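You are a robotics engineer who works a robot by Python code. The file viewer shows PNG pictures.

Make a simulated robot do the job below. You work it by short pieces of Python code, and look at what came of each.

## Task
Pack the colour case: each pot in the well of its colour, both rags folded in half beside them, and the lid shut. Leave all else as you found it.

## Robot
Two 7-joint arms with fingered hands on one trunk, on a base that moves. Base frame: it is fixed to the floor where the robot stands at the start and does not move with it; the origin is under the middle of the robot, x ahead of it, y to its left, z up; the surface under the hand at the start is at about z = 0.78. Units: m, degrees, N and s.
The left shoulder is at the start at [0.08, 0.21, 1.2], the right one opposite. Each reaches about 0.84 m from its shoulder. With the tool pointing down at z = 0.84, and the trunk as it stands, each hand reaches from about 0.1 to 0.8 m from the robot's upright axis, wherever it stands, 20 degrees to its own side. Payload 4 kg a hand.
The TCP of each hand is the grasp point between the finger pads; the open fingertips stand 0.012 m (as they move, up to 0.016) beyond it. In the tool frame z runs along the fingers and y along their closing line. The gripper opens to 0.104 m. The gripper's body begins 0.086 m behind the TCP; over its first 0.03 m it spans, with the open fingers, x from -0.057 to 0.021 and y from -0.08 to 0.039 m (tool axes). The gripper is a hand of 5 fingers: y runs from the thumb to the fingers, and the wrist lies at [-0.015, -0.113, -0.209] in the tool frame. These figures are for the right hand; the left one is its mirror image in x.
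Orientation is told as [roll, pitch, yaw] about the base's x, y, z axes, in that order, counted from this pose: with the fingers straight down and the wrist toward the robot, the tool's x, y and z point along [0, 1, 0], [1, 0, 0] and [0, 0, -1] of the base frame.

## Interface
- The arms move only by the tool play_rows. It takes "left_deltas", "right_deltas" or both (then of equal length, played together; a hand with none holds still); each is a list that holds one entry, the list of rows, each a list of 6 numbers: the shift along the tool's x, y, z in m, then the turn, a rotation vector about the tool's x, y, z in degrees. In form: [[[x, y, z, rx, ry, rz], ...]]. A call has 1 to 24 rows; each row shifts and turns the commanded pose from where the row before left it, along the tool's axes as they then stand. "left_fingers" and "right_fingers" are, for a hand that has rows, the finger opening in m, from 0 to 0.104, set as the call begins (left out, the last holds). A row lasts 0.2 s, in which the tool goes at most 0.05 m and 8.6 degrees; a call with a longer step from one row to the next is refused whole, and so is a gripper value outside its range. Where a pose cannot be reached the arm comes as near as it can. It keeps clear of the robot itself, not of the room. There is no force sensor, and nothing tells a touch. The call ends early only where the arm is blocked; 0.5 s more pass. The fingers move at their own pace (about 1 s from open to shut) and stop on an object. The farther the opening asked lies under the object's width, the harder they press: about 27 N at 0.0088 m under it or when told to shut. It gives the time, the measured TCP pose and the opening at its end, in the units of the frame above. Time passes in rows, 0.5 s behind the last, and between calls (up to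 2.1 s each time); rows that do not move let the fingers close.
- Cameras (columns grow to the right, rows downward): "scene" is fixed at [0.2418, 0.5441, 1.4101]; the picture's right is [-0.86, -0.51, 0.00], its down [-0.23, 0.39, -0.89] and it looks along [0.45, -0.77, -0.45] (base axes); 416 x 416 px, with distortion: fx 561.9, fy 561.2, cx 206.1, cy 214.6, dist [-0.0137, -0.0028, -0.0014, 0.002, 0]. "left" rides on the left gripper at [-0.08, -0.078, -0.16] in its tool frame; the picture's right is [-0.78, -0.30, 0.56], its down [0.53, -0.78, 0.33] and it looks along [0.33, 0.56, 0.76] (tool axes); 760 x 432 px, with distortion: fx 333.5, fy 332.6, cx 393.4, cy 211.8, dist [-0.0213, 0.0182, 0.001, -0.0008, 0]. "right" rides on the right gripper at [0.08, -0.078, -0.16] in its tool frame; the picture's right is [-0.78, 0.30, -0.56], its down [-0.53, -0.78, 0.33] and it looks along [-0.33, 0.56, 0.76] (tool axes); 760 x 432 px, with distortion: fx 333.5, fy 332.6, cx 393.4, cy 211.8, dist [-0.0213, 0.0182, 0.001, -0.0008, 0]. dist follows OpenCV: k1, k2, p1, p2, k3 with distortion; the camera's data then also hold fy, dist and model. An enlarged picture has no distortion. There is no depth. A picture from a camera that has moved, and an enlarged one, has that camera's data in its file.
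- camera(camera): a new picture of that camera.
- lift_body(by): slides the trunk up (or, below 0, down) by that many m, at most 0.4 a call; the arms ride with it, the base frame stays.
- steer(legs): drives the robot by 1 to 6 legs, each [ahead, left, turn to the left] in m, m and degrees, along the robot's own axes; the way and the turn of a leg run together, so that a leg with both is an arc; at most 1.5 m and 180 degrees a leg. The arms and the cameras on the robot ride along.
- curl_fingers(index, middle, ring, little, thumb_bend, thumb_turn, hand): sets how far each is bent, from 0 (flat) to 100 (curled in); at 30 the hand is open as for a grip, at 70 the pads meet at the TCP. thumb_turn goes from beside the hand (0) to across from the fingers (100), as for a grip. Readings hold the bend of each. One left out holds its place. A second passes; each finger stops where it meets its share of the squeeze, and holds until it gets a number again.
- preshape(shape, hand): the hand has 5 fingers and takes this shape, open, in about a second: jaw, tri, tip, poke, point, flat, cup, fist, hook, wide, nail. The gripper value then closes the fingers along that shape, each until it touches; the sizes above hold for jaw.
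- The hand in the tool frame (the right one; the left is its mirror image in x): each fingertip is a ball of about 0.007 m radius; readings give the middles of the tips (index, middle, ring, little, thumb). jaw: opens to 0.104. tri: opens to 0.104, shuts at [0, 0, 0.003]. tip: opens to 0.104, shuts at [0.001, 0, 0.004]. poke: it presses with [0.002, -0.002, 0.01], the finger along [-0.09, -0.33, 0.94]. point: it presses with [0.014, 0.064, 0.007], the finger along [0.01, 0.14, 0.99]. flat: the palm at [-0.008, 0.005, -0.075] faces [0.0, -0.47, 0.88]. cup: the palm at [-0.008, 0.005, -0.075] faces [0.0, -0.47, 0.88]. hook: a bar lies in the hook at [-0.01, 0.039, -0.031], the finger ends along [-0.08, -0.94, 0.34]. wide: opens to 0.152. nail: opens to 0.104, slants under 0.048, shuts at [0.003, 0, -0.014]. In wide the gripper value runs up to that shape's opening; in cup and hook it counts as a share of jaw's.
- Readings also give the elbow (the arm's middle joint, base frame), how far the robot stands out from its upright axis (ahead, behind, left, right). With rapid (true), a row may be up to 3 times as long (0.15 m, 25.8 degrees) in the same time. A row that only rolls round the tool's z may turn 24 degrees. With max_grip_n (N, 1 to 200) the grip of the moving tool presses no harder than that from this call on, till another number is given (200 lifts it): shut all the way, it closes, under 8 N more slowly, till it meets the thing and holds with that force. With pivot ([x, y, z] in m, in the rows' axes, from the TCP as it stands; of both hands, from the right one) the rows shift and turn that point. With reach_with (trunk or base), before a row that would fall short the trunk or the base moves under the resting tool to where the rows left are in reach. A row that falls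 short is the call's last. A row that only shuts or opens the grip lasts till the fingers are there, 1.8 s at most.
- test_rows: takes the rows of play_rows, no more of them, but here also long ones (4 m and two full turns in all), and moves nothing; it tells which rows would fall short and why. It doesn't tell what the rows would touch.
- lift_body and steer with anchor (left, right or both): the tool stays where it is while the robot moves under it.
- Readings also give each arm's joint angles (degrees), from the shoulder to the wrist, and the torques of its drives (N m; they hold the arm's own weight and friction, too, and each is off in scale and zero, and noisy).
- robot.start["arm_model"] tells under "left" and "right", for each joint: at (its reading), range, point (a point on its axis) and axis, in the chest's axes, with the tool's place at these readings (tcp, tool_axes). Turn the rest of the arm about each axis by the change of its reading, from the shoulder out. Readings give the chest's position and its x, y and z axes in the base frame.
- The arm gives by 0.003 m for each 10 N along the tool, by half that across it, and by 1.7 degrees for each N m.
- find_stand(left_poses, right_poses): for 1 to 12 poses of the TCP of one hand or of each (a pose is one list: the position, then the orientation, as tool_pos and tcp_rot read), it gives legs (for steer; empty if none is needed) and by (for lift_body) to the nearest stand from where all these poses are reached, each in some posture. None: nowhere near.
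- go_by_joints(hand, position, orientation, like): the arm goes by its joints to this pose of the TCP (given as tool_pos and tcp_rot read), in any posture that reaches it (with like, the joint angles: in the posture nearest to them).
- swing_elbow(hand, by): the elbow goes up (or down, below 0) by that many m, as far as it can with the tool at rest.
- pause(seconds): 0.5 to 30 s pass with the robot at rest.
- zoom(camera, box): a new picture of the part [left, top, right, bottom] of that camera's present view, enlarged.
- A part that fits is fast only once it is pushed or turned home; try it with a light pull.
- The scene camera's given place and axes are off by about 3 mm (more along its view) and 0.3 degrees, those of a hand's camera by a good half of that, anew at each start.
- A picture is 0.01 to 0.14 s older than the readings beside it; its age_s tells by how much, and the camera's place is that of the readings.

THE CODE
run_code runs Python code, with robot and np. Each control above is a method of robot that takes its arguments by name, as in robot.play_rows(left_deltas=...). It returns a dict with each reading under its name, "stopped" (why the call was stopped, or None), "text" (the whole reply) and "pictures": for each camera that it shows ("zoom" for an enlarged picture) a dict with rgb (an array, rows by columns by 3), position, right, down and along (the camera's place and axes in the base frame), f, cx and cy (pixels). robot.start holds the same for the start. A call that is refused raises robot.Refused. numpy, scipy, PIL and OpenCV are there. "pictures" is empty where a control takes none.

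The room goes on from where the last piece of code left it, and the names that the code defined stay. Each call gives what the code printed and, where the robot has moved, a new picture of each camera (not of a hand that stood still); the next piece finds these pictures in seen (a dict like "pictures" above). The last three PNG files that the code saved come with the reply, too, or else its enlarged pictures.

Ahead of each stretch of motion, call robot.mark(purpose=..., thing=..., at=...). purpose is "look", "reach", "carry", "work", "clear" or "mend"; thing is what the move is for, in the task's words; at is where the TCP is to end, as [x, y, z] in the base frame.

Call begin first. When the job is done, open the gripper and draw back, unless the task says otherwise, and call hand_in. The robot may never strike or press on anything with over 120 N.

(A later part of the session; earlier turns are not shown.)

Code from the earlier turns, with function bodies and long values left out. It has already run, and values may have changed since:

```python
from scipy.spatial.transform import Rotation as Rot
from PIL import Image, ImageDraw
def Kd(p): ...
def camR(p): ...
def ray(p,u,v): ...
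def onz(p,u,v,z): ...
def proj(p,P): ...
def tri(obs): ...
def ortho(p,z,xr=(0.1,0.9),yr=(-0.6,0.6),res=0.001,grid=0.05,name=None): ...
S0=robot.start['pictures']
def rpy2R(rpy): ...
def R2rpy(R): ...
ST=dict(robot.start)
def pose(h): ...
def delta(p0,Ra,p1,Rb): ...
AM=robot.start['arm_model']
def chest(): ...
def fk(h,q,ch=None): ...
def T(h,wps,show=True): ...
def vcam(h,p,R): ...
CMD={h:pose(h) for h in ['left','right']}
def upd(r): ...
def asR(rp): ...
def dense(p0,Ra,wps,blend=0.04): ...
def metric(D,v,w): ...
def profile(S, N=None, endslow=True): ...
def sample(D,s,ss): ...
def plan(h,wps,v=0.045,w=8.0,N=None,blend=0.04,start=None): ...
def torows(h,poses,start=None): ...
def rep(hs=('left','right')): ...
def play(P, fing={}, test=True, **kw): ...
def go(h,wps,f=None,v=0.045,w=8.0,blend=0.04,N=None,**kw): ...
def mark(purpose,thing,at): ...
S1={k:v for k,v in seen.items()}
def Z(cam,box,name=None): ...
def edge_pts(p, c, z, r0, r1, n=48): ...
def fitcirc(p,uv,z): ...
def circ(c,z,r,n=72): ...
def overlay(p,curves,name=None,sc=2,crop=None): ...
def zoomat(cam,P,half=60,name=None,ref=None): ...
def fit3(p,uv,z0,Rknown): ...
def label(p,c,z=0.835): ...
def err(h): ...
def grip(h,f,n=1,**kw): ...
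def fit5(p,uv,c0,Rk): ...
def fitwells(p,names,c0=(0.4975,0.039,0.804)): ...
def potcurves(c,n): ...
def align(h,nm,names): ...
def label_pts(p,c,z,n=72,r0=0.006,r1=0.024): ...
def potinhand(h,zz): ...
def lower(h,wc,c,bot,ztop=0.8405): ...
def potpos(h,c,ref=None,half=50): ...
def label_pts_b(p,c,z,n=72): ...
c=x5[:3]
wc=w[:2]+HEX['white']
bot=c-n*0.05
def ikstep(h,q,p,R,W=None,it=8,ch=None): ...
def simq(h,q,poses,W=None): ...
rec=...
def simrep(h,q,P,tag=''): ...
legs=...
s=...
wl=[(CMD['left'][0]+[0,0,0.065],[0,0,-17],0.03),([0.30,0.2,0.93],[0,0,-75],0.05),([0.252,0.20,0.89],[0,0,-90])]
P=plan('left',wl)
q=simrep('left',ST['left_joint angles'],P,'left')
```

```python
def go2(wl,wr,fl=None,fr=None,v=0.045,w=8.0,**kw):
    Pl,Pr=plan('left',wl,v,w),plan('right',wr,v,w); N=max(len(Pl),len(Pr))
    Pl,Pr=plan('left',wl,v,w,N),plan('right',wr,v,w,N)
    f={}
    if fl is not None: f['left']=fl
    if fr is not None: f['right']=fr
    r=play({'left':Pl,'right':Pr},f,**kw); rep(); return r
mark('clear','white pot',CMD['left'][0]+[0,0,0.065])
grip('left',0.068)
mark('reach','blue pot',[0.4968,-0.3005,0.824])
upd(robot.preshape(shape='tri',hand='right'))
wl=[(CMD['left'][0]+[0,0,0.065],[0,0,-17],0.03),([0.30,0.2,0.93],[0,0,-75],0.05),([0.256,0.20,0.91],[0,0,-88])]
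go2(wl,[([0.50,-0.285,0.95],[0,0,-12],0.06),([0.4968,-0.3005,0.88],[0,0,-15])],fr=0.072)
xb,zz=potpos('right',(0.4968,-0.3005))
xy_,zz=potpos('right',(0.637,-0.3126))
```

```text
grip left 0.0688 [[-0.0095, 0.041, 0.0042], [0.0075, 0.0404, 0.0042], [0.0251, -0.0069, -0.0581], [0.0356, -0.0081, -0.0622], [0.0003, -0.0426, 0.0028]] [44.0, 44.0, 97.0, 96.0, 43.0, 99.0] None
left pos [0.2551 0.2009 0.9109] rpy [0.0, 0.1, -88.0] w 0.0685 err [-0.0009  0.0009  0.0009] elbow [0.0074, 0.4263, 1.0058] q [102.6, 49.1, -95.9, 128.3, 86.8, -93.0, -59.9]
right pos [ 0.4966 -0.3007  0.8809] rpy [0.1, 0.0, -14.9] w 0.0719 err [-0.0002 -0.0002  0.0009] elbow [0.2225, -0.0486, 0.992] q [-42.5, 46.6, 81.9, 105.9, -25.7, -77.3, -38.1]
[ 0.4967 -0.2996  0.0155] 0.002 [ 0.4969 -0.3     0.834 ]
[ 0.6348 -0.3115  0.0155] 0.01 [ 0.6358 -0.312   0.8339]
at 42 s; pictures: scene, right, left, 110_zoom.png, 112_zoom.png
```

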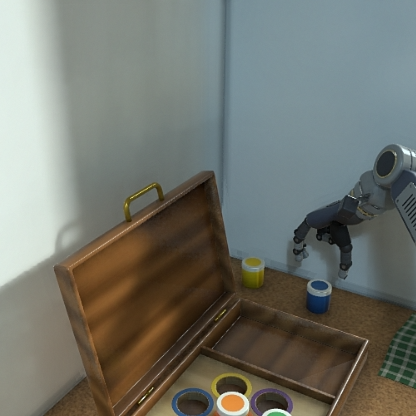

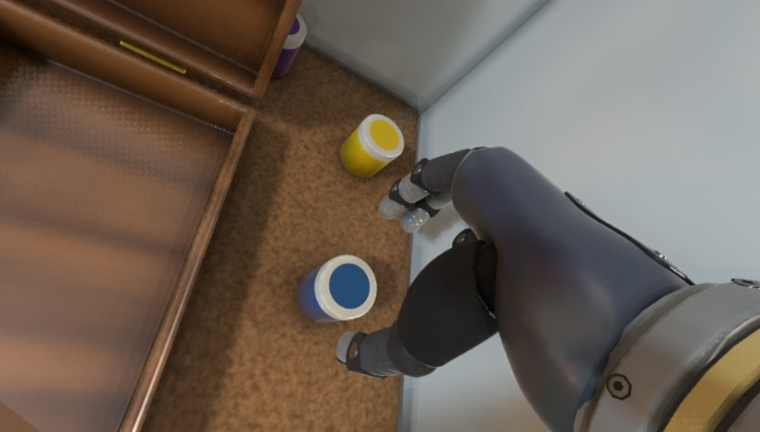

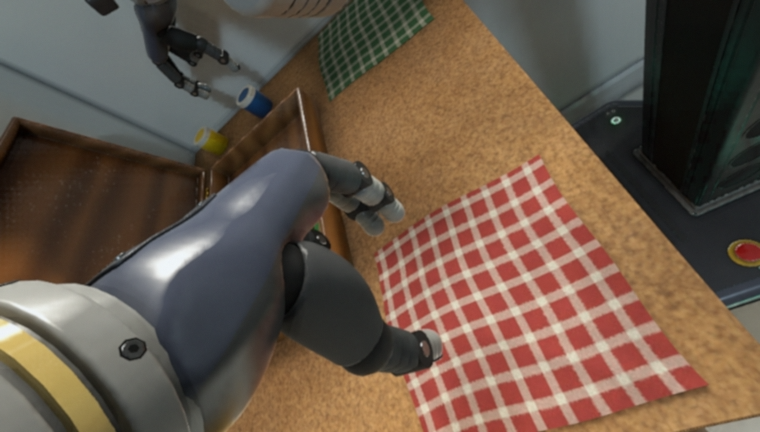

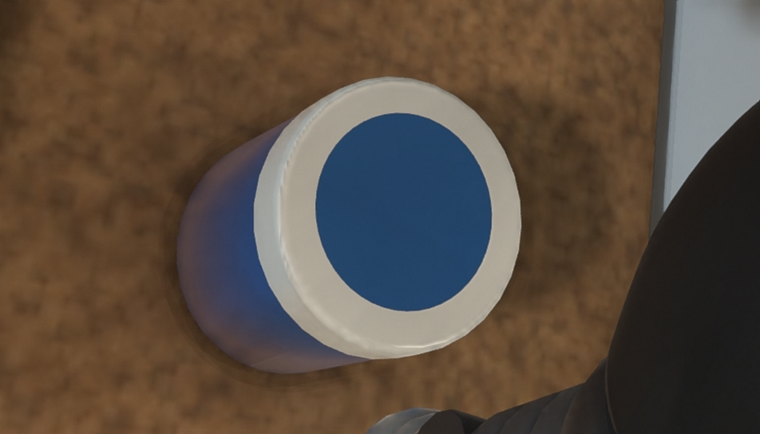

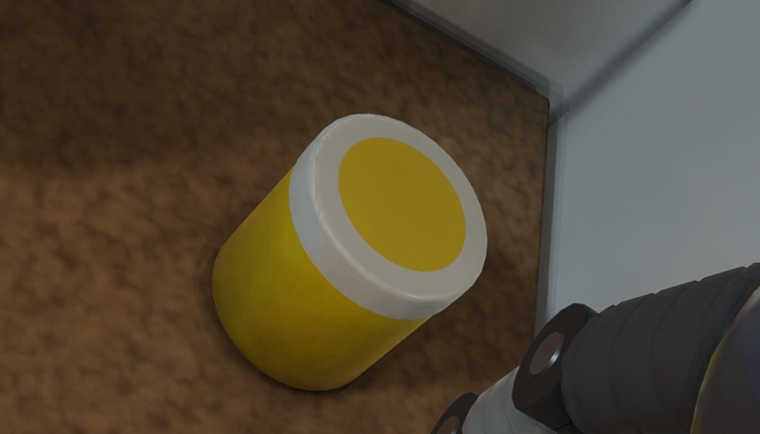

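```python
S4=dict(seen)
zp=Z('right',[220,0,380,110],'z1.png')
ZR4=Z('left',[340,130,740,432],'z2.png')
ortho(S4['right'],0.835,xr=(0.45,0.8),yr=(-0.42,-0.05),res=0.0005,name='z3.png')
```

```text
at 42 s; pictures: z1.png, z2.png, z3.png
```

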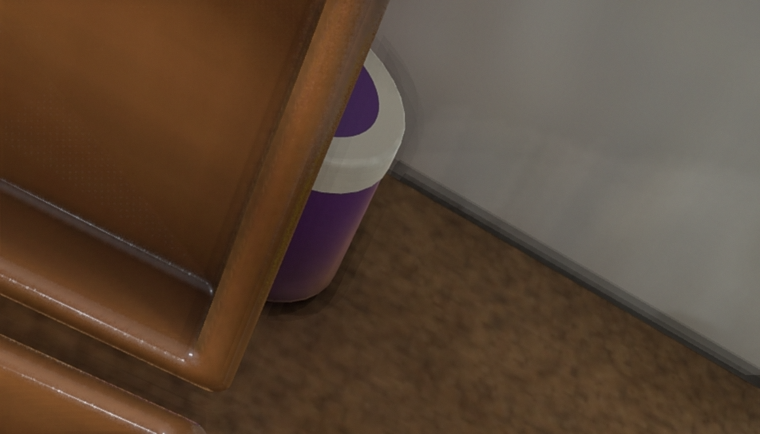

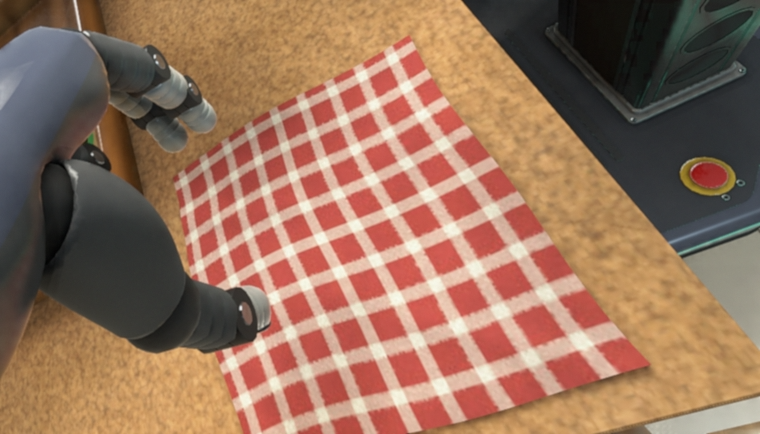

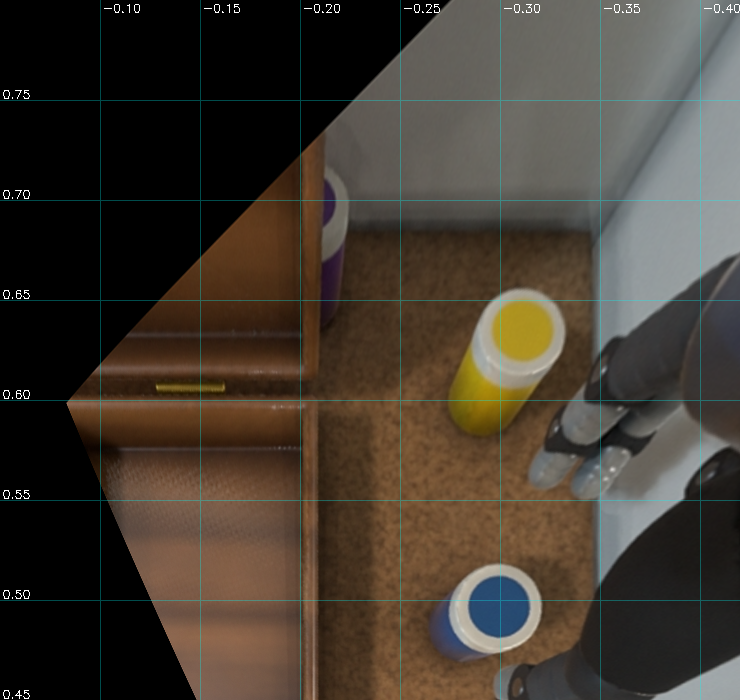

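```python
ZS1=Z('scene',[0,256,160,416],'z1.png')
ZS2=Z('scene',[40,160,296,416],'z2.png')
ZH=Z('right',[60,0,300,137],'z3.png')
for nm,zz_ in (('z1.png',ZS1),('z2.png',ZS2)):
    Image.fromarray(zz_['rgb']).resize((832,832),Image.LANCZOS).save(nm)
```

```text
at 42 s; pictures: z3.png, z1.png, z2.png
```

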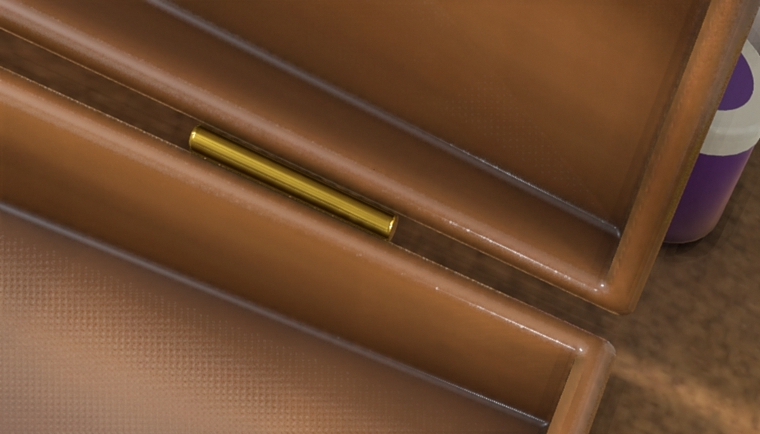

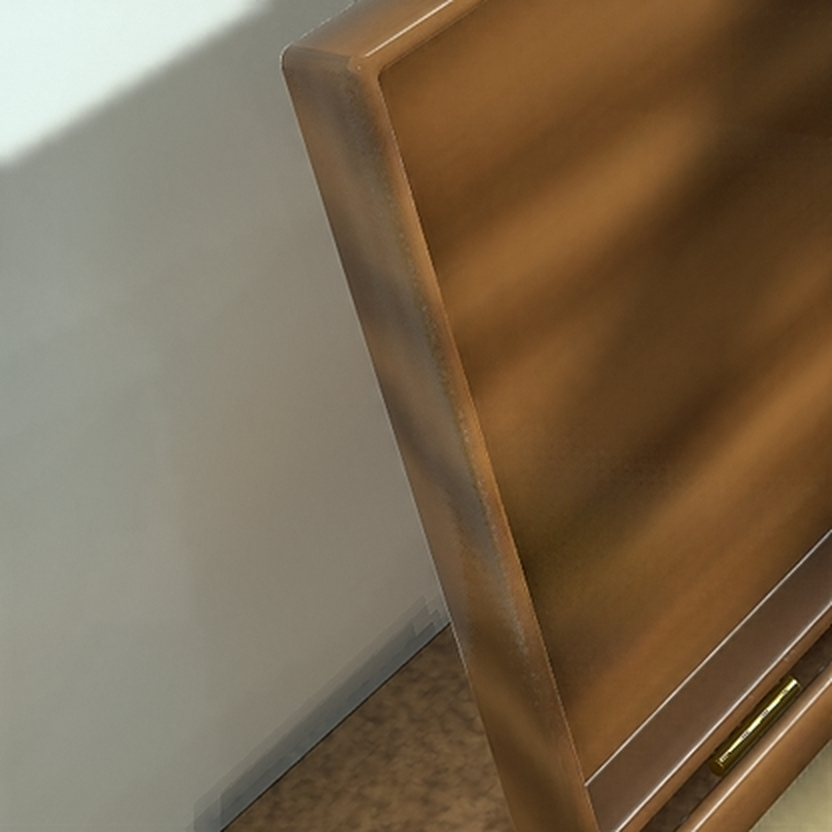

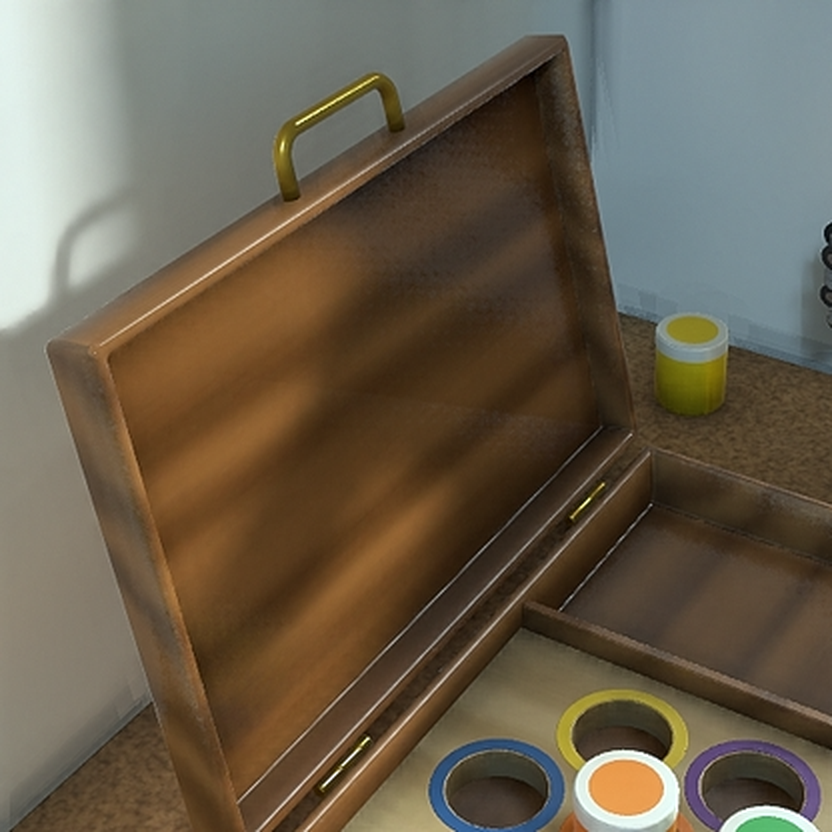

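```python
go('right',[(np.array([0.4968,-0.300,0.824])-err('right'),[0,0,-15])],v=0.03)
grip('right',0.0,max_grip_n=14)
assert 0.03<ST['right_width']<0.046
mark('carry','blue pot',[0.563,0.038,0.829])
go('right',[([0.4968,-0.297,0.89],[0,0,-13],0.03),([0.555,0.02,0.905],[0,0,37],0.04),([0.5635,0.039,0.89],[0,0,40],0.02),([0.5635,0.039,0.856],[0,0,40])])
c,n,wc,bot=align('right','blue',['blue','pink','yellow'])
```

```text
right pos [ 0.4977 -0.2986  0.8243] rpy [0.1, 0.0, -15.0] w 0.0719 err [0.0007 0.0012 0.0012] elbow [0.2012, -0.0546, 0.9758] q [-46.6, 40.9, 88.7, 100.5, -19.8, -68.4, -37.0]
grip right 0.0383 [[0.0088, 0.021, 0.003], [-0.0101, 0.0253, 0.0039], [-0.0251, -0.007, -0.0568], [-0.0356, -0.0079, -0.0628], [0.0003, -0.0294, 0.0036]] [59.0, 56.0, 96.0, 97.0, 54.0, 100.0] None
right pos [0.5635 0.0393 0.8584] rpy [0.2, -0.1, 40.0] w 0.0335 err [0.     0.0003 0.0024] elbow [0.1898, -0.0019, 1.0129] q [-57.2, 52.8, 66.5, 74.2, -20.2, -72.3, -48.2]
top [0.5614 0.0333 0.8686] tilt deg [ 0.32 -1.99] 5.470203148355123e-05 in tool [-0.0032 -0.0054 -0.0102]
wells [0.4966 0.036  0.8046 0.0553] 0.002064838021827416 well [0.5621 0.0396] bottom [0.5611 0.035  0.8186] shift [0.0009 0.0046]
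at 48 s; pictures: scene, right, z1.png
```

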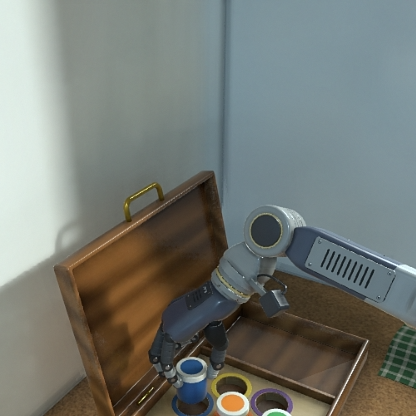

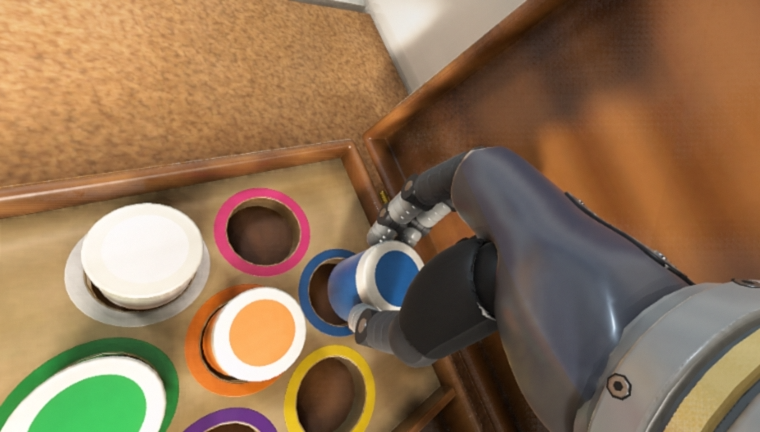

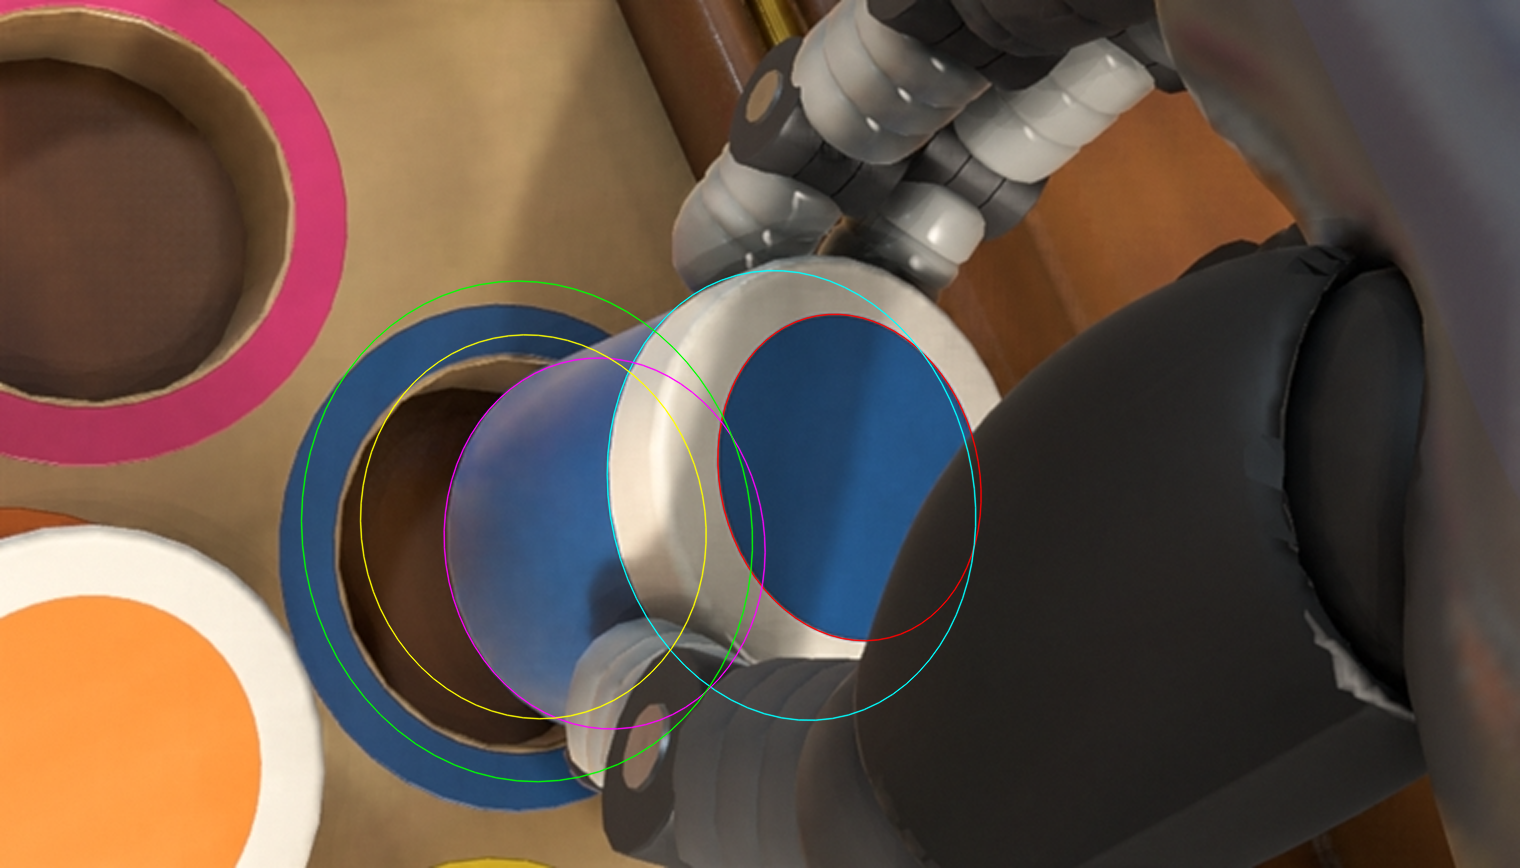

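```python
_fw=fitwells
def fitwells(p,names,c0=(0.4975,0.039,0.804)):
    best=None
    for dx in (-0.003,0,0.003):
        for dy in (-0.003,0,0.003):
            x,e=_fw(p,names,(c0[0]+dx,c0[1]+dy,c0[2]))
            if abs(x[3])<0.02 and (best is None or e<best[1]): best=(x,e)
    return _fw(p,names,best[0][:3])
c,n,wc,bot=align('right','blue',['blue','pink','yellow'])
print(ST['right_fingertips'])
```

```text
top [0.5614 0.0333 0.8686] tilt deg [ 0.31 -1.99] 5.447081541597523e-05 in tool [-0.0032 -0.0054 -0.0102]
wells [4.931e-01 3.780e-02 8.038e-01 1.000e-04] 0.00011733712617445317 well [0.5587 0.0378] bottom [0.5611 0.035  0.8186] shift [-0.0024  0.0028]
[[0.0083, 0.0198, 0.0043], [-0.0101, 0.0253, 0.0039], [-0.0248, -0.0041, -0.0651], [-0.0371, -0.0064, -0.07], [-0.0005, -0.0279, 0.0037]]
at 48 s; pictures: z1.png
```

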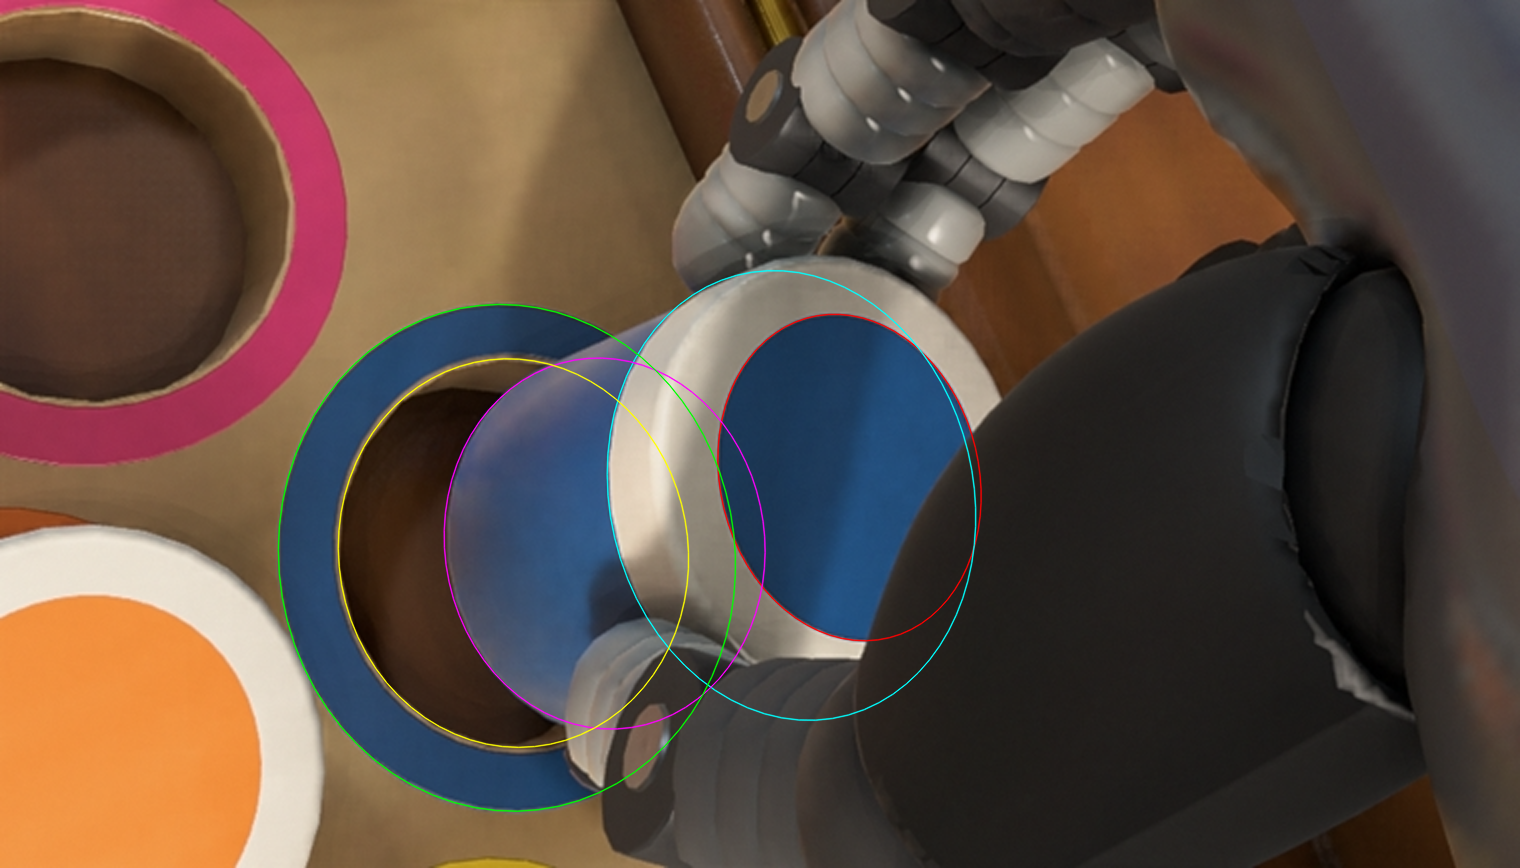

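```python
lower('right',wc,c,bot,ztop=0.8398)
c,n,wc,bot=align('right','blue',['blue','pink','yellow'])
```

```text
right pos [0.5613 0.0441 0.8291] rpy [0.3, -0.1, 40.0] w 0.0332 err [0.0003 0.0018 0.0019] elbow [0.1841, -0.0093, 1.0042] q [-57.5, 50.1, 67.2, 71.3, -18.2, -68.0, -47.9]
top [0.5606 0.038  0.8373] tilt deg [ 1.32 -1.52] 5.8928223441822095e-05 in tool [-0.0042 -0.0044 -0.0082]
wells [0.4937 0.0379 0.8015 0.0023] 0.00012852315844702998 well [0.5593 0.0381] bottom [0.5595 0.0393 0.7873] shift [-0.0002 -0.0013]
at 50 s; pictures: scene, right, z1.png
```

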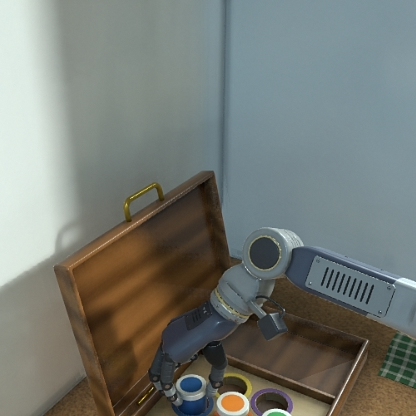

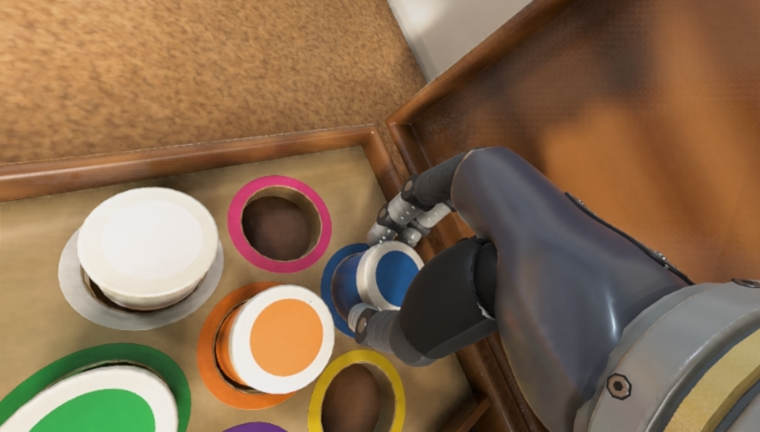

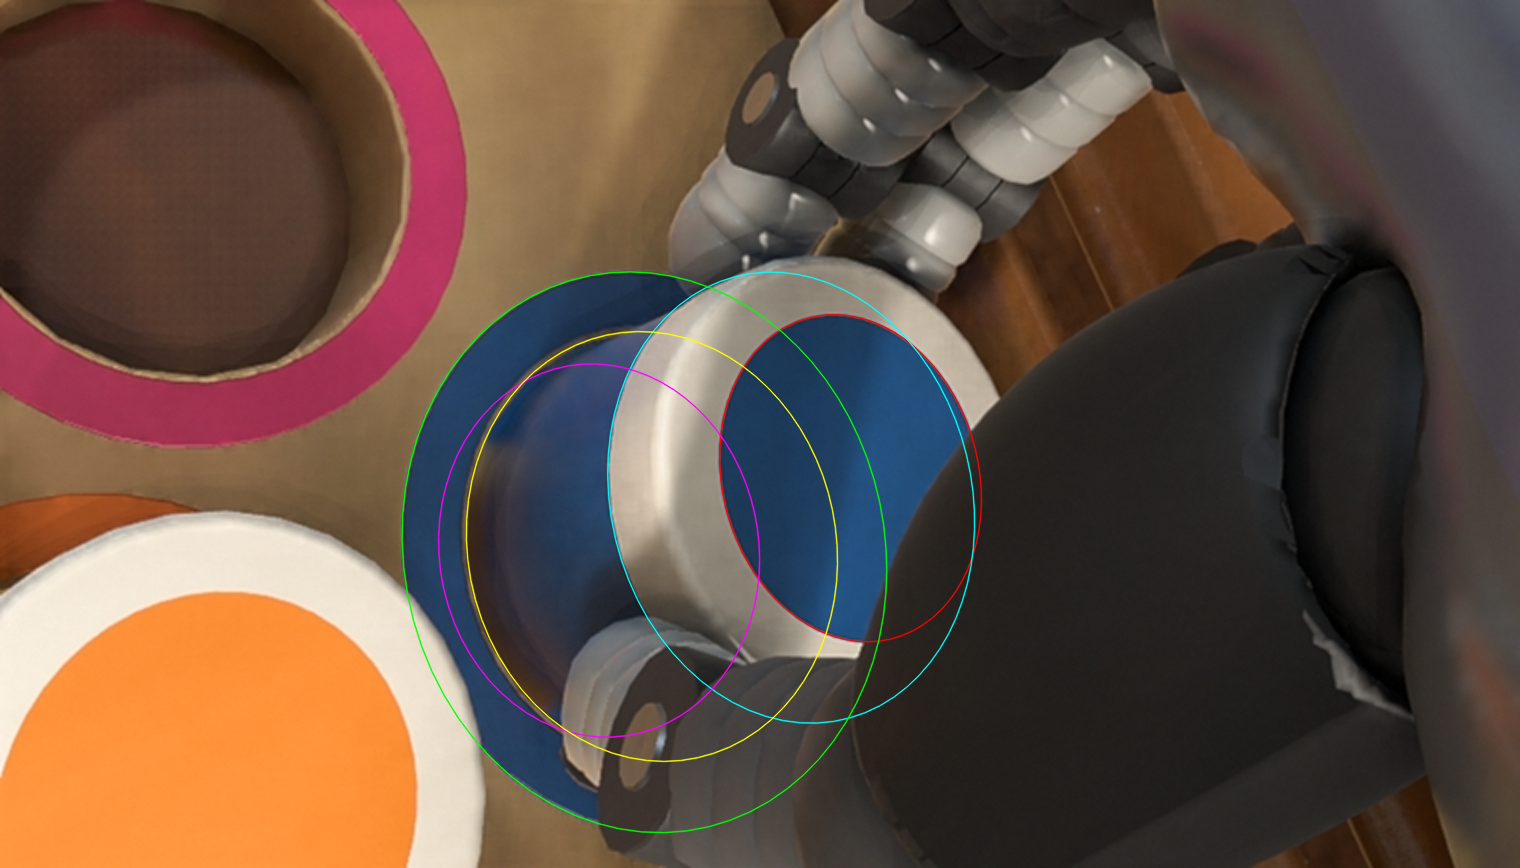

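```python
mark('clear','blue pot',CMD['right'][0]+[0,0,0.06])
grip('right',0.06)
mark('reach','yellow pot',[0.638,-0.312,0.824])
wps=[(CMD['right'][0]+[-0.003,0,0.06],[0,0,40],0.025),([0.53,-0.05,0.91],[0,0,25],0.04),([0.535,-0.275,0.91],[-3,0,-8],0.06),([0.638,-0.311,0.885],[-4,0,-12])]
simrep('right',ST['right_joint angles'],plan('right',wps))
go('right',wps,f=0.064)
xy_,zz=potpos('right',(0.637,-0.3126))
```

```text
grip right 0.0602 [[0.0089, 0.0373, 0.0042], [-0.0079, 0.0374, 0.0038], [-0.0246, -0.0065, -0.0576], [-0.0366, -0.0081, -0.0637], [0.0001, -0.0375, 0.0034]] [47.0, 47.0, 97.0, 98.0, 47.0, 100.0] None
 13 q [-23.  59.  67.  70. -39. -64. -30.] elbow [ 0.305 -0.092  1.04 ] min y of j4..j7 [-0.092 -0.163 -0.288 -0.3  ] min z 1.003 e 0.0
right pos [ 0.6362 -0.3108  0.8868] rpy [-4.1, 0.2, -11.9] w 0.0637 err [-0.0018  0.0002  0.0018] elbow [0.2999, -0.0917, 1.0372] q [-23.4, 58.8, 66.8, 71.8, -38.5, -64.8, -30.3]
[ 0.6391 -0.3111  0.0155] 0.024 [ 0.6395 -0.3117  0.8337]
at 54 s; pictures: scene, right, 138_zoom.png
```

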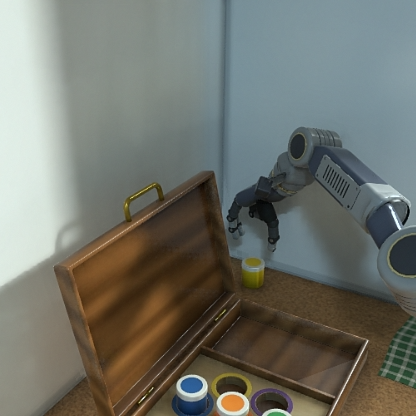

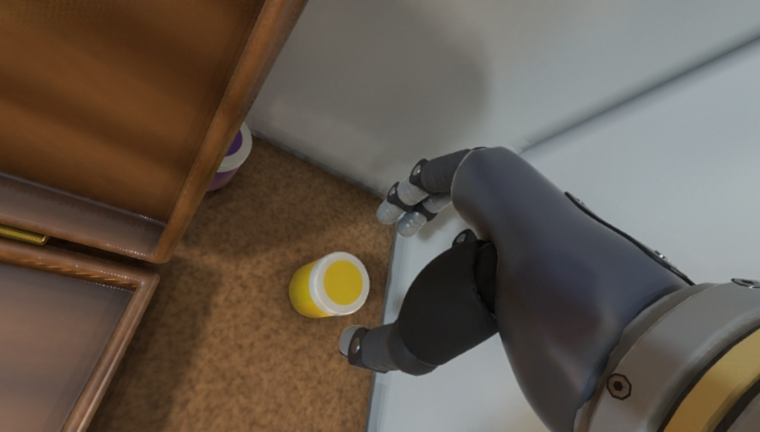

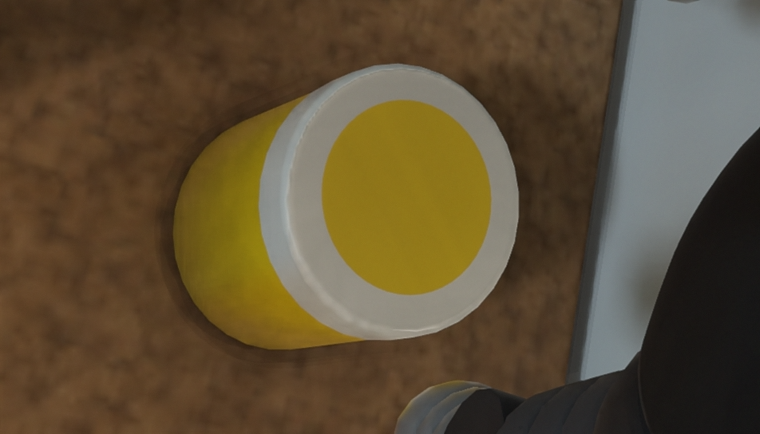

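```python
S5=dict(seen); ZP5=Z('right',[90,90,350,290],'z2.png')
go('right',[(np.array([0.639,-0.3118,0.824])-err('right'),[-4,0,-12])],v=0.03)
grip('right',0.0,max_grip_n=14)
assert 0.03<ST['right_width']<0.046
mark('carry','yellow pot',[0.53,-0.019,0.829])
wps=[([0.635,-0.31,0.885],[-4,0,-12],0.03),([0.535,-0.275,0.90],[-4,0,-8],0.06),([0.529,-0.017,0.897],[-4,0,12],0.025),([0.529,-0.017,0.856],[-4,0,12])]
go('right',wps)
c,n,wc,bot=align('right','yellow',['purple','yellow','pink'])
```

```text
right pos [ 0.641  -0.3109  0.8236] rpy [-3.9, 0.2, -11.8] w 0.0637 err [0.0002 0.0011 0.0014] elbow [0.2943, -0.1029, 1.018] q [-22.4, 54.0, 69.3, 65.0, -35.7, -55.8, -29.2]
grip right 0.0372 [[0.0095, 0.0196, 0.0032], [-0.0085, 0.0261, 0.0036], [-0.0248, -0.0074, -0.0553], [-0.0356, -0.0084, -0.0616], [0.0001, -0.0303, 0.003]] [60.0, 55.0, 95.0, 96.0, 53.0, 100.0] None
right pos [ 0.5289 -0.0172  0.8576] rpy [-4.0, -0.1, 12.1] w 0.034 err [-0.0001 -0.0002  0.0016] elbow [0.1306, -0.0021, 0.9897] q [-71.7, 46.3, 72.0, 89.8, -36.6, -66.3, -19.7]
top [ 0.525  -0.0227  0.8675] tilt deg [ 0.23 -1.03] 5.2100661176123636e-05 in tool [-0.0053 -0.005  -0.0095]
wells [0.4932 0.0398 0.8022 0.0011] 0.00013404360919583476 well [ 0.526 -0.017] bottom [ 0.5248 -0.0218  0.8175] shift [0.0013 0.0048]
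at 60 s; pictures: scene, right, z2.png, z1.png
```

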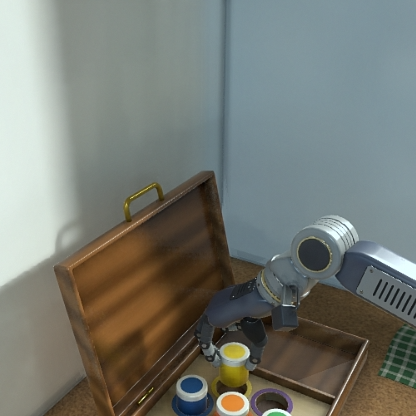

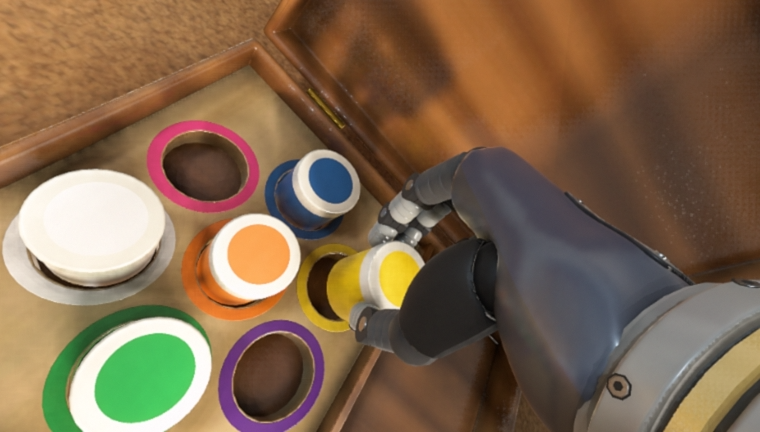

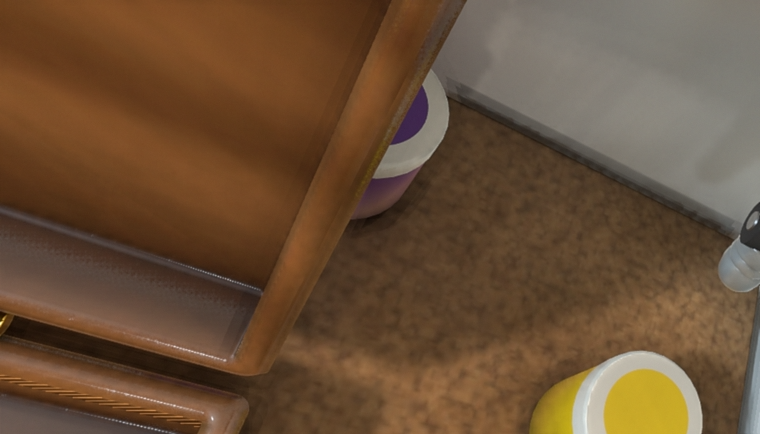

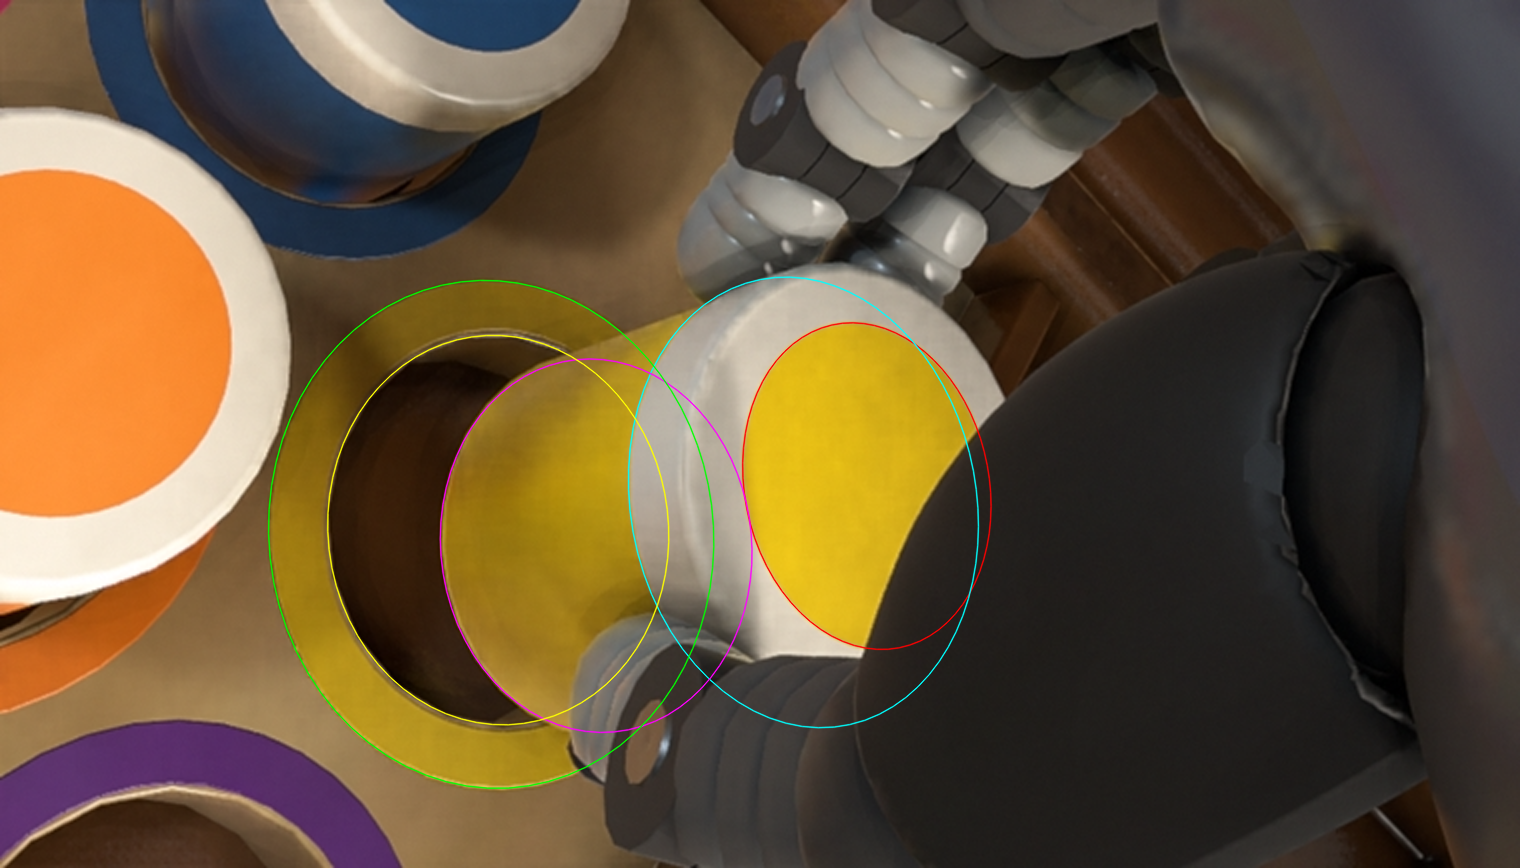

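```python
lower('right',wc,c,bot,ztop=0.8385)
c,n,wc,bot=align('right','yellow',['purple','yellow','pink'])
```

```text
right pos [ 0.5295 -0.0108  0.8294] rpy [-4.0, 0.0, 12.2] w 0.0342 err [-0.0007  0.0011  0.0024] elbow [0.1217, -0.0112, 0.9796] q [-72.3, 43.7, 72.9, 86.2, -35.4, -62.1, -17.2]
top [ 0.5281 -0.0171  0.8386] tilt deg [ 0.22 -1.22] 6.527078383106351e-05 in tool [-0.0065 -0.0027 -0.0088]
wells [4.953e-01 3.930e-02 8.018e-01 1.000e-04] 0.00012616450542775326 well [ 0.5281 -0.0175] bottom [ 0.5279 -0.016   0.7886] shift [ 0.0002 -0.0015]
at 61 s; pictures: scene, right, z1.png
```

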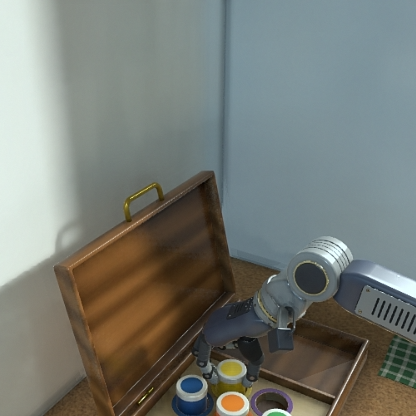

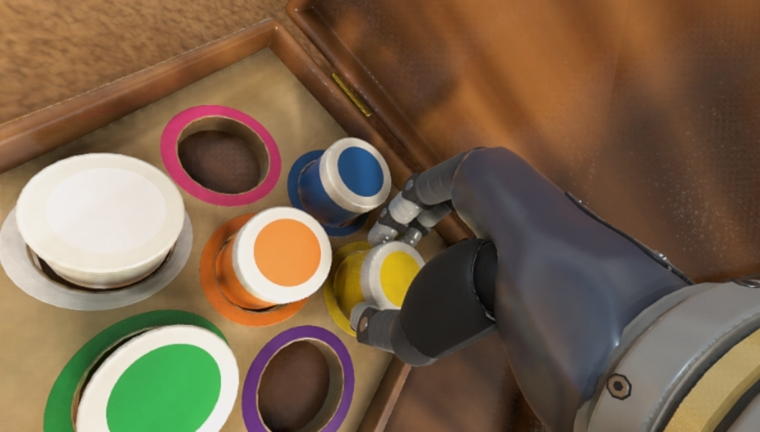

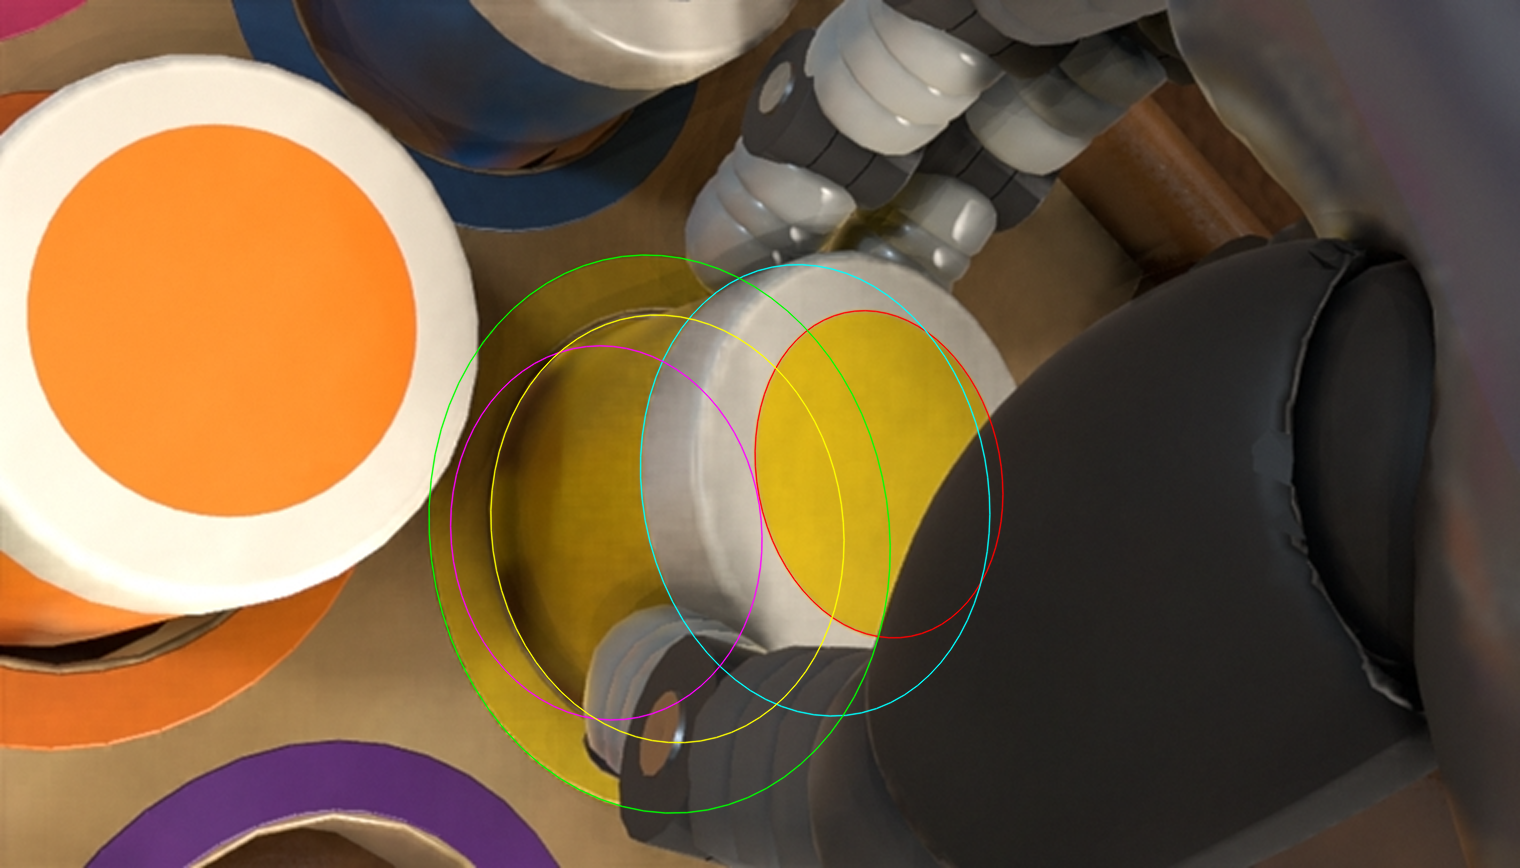

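```python
h2=lambda u,v:((u+0.5)/2-0.5,(v+0.5)/2-0.5)
R0p=S0['right']; L0p=S0['left']; L1p=S1['left']
def tt(n,obs):
    X,e=tri(obs); print(n,X.round(4),np.round(e,4)); return X
tt('foot R',[(ZS2,*h2(396,128)),(R0p,*h2(450,133)),(L1p,268,53)])
tt('foot L',[(ZS2,*h2(291,196)),(L1p,260,90),(R0p,*h2(262,-2))])
tt('top right back',[(ZS2,*h2(528,37)),(R0p,*h2(704,304))])
tt('top right front',[(ZS2,*h2(567,38)),(R0p,*h2(692,333))])
tt('top left back',[(ZS2,*h2(48,345)),(L0p,*h2(905,110))])
tt('top left front',[(ZS2,*h2(97,352)),(L0p,*h2(922,143))])
tt('hinge R, left end',[(ZS2,*h2(573,518)),(R0p,*h2(406,466)),(ZH,193,136)])
tt('hinge R, right end',[(ZS2,*h2(603,485)),(R0p,*h2(458,490)),(ZH,394,228)])
tt('hinge L, left end',[(ZS2,*h2(322,790)),(R0p,*h2(23,264)),(L0p,*h2(1204,408))])
im=Image.fromarray(L1p['rgb']).crop((220,0,340,180)).resize((720,1080),Image.LANCZOS); im.save('z1.png')
ZHd=Z('scene',[110,165,180,235],'z2.png')
```

```text
foot R [ 0.6804 -0.0725  1.0577] [0.0011 0.002  0.003 ]
foot L [0.6807 0.006  1.058 ] [0.0016 0.0038 0.0023]
top right back [ 0.6889 -0.207   1.0521] [0.0004 0.0004]
top right front [ 0.6661 -0.2079  1.0559] [0.0005 0.0005]
top left back [0.6884 0.1425 1.0534] [0.0003 0.0003]
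top left front [0.6608 0.1451 1.0605] [0.0002 0.0002]
hinge R, left end [ 0.6132 -0.1247  0.8266] [0.0009 0.001  0.0007]
hinge R, right end [ 0.6152 -0.1602  0.8246] [0.0005 0.0003 0.0005]
hinge L, left end [0.6147 0.095  0.8268] [0.0013 0.0012 0.0023]
at 61 s; pictures: z1.png, z2.png
```

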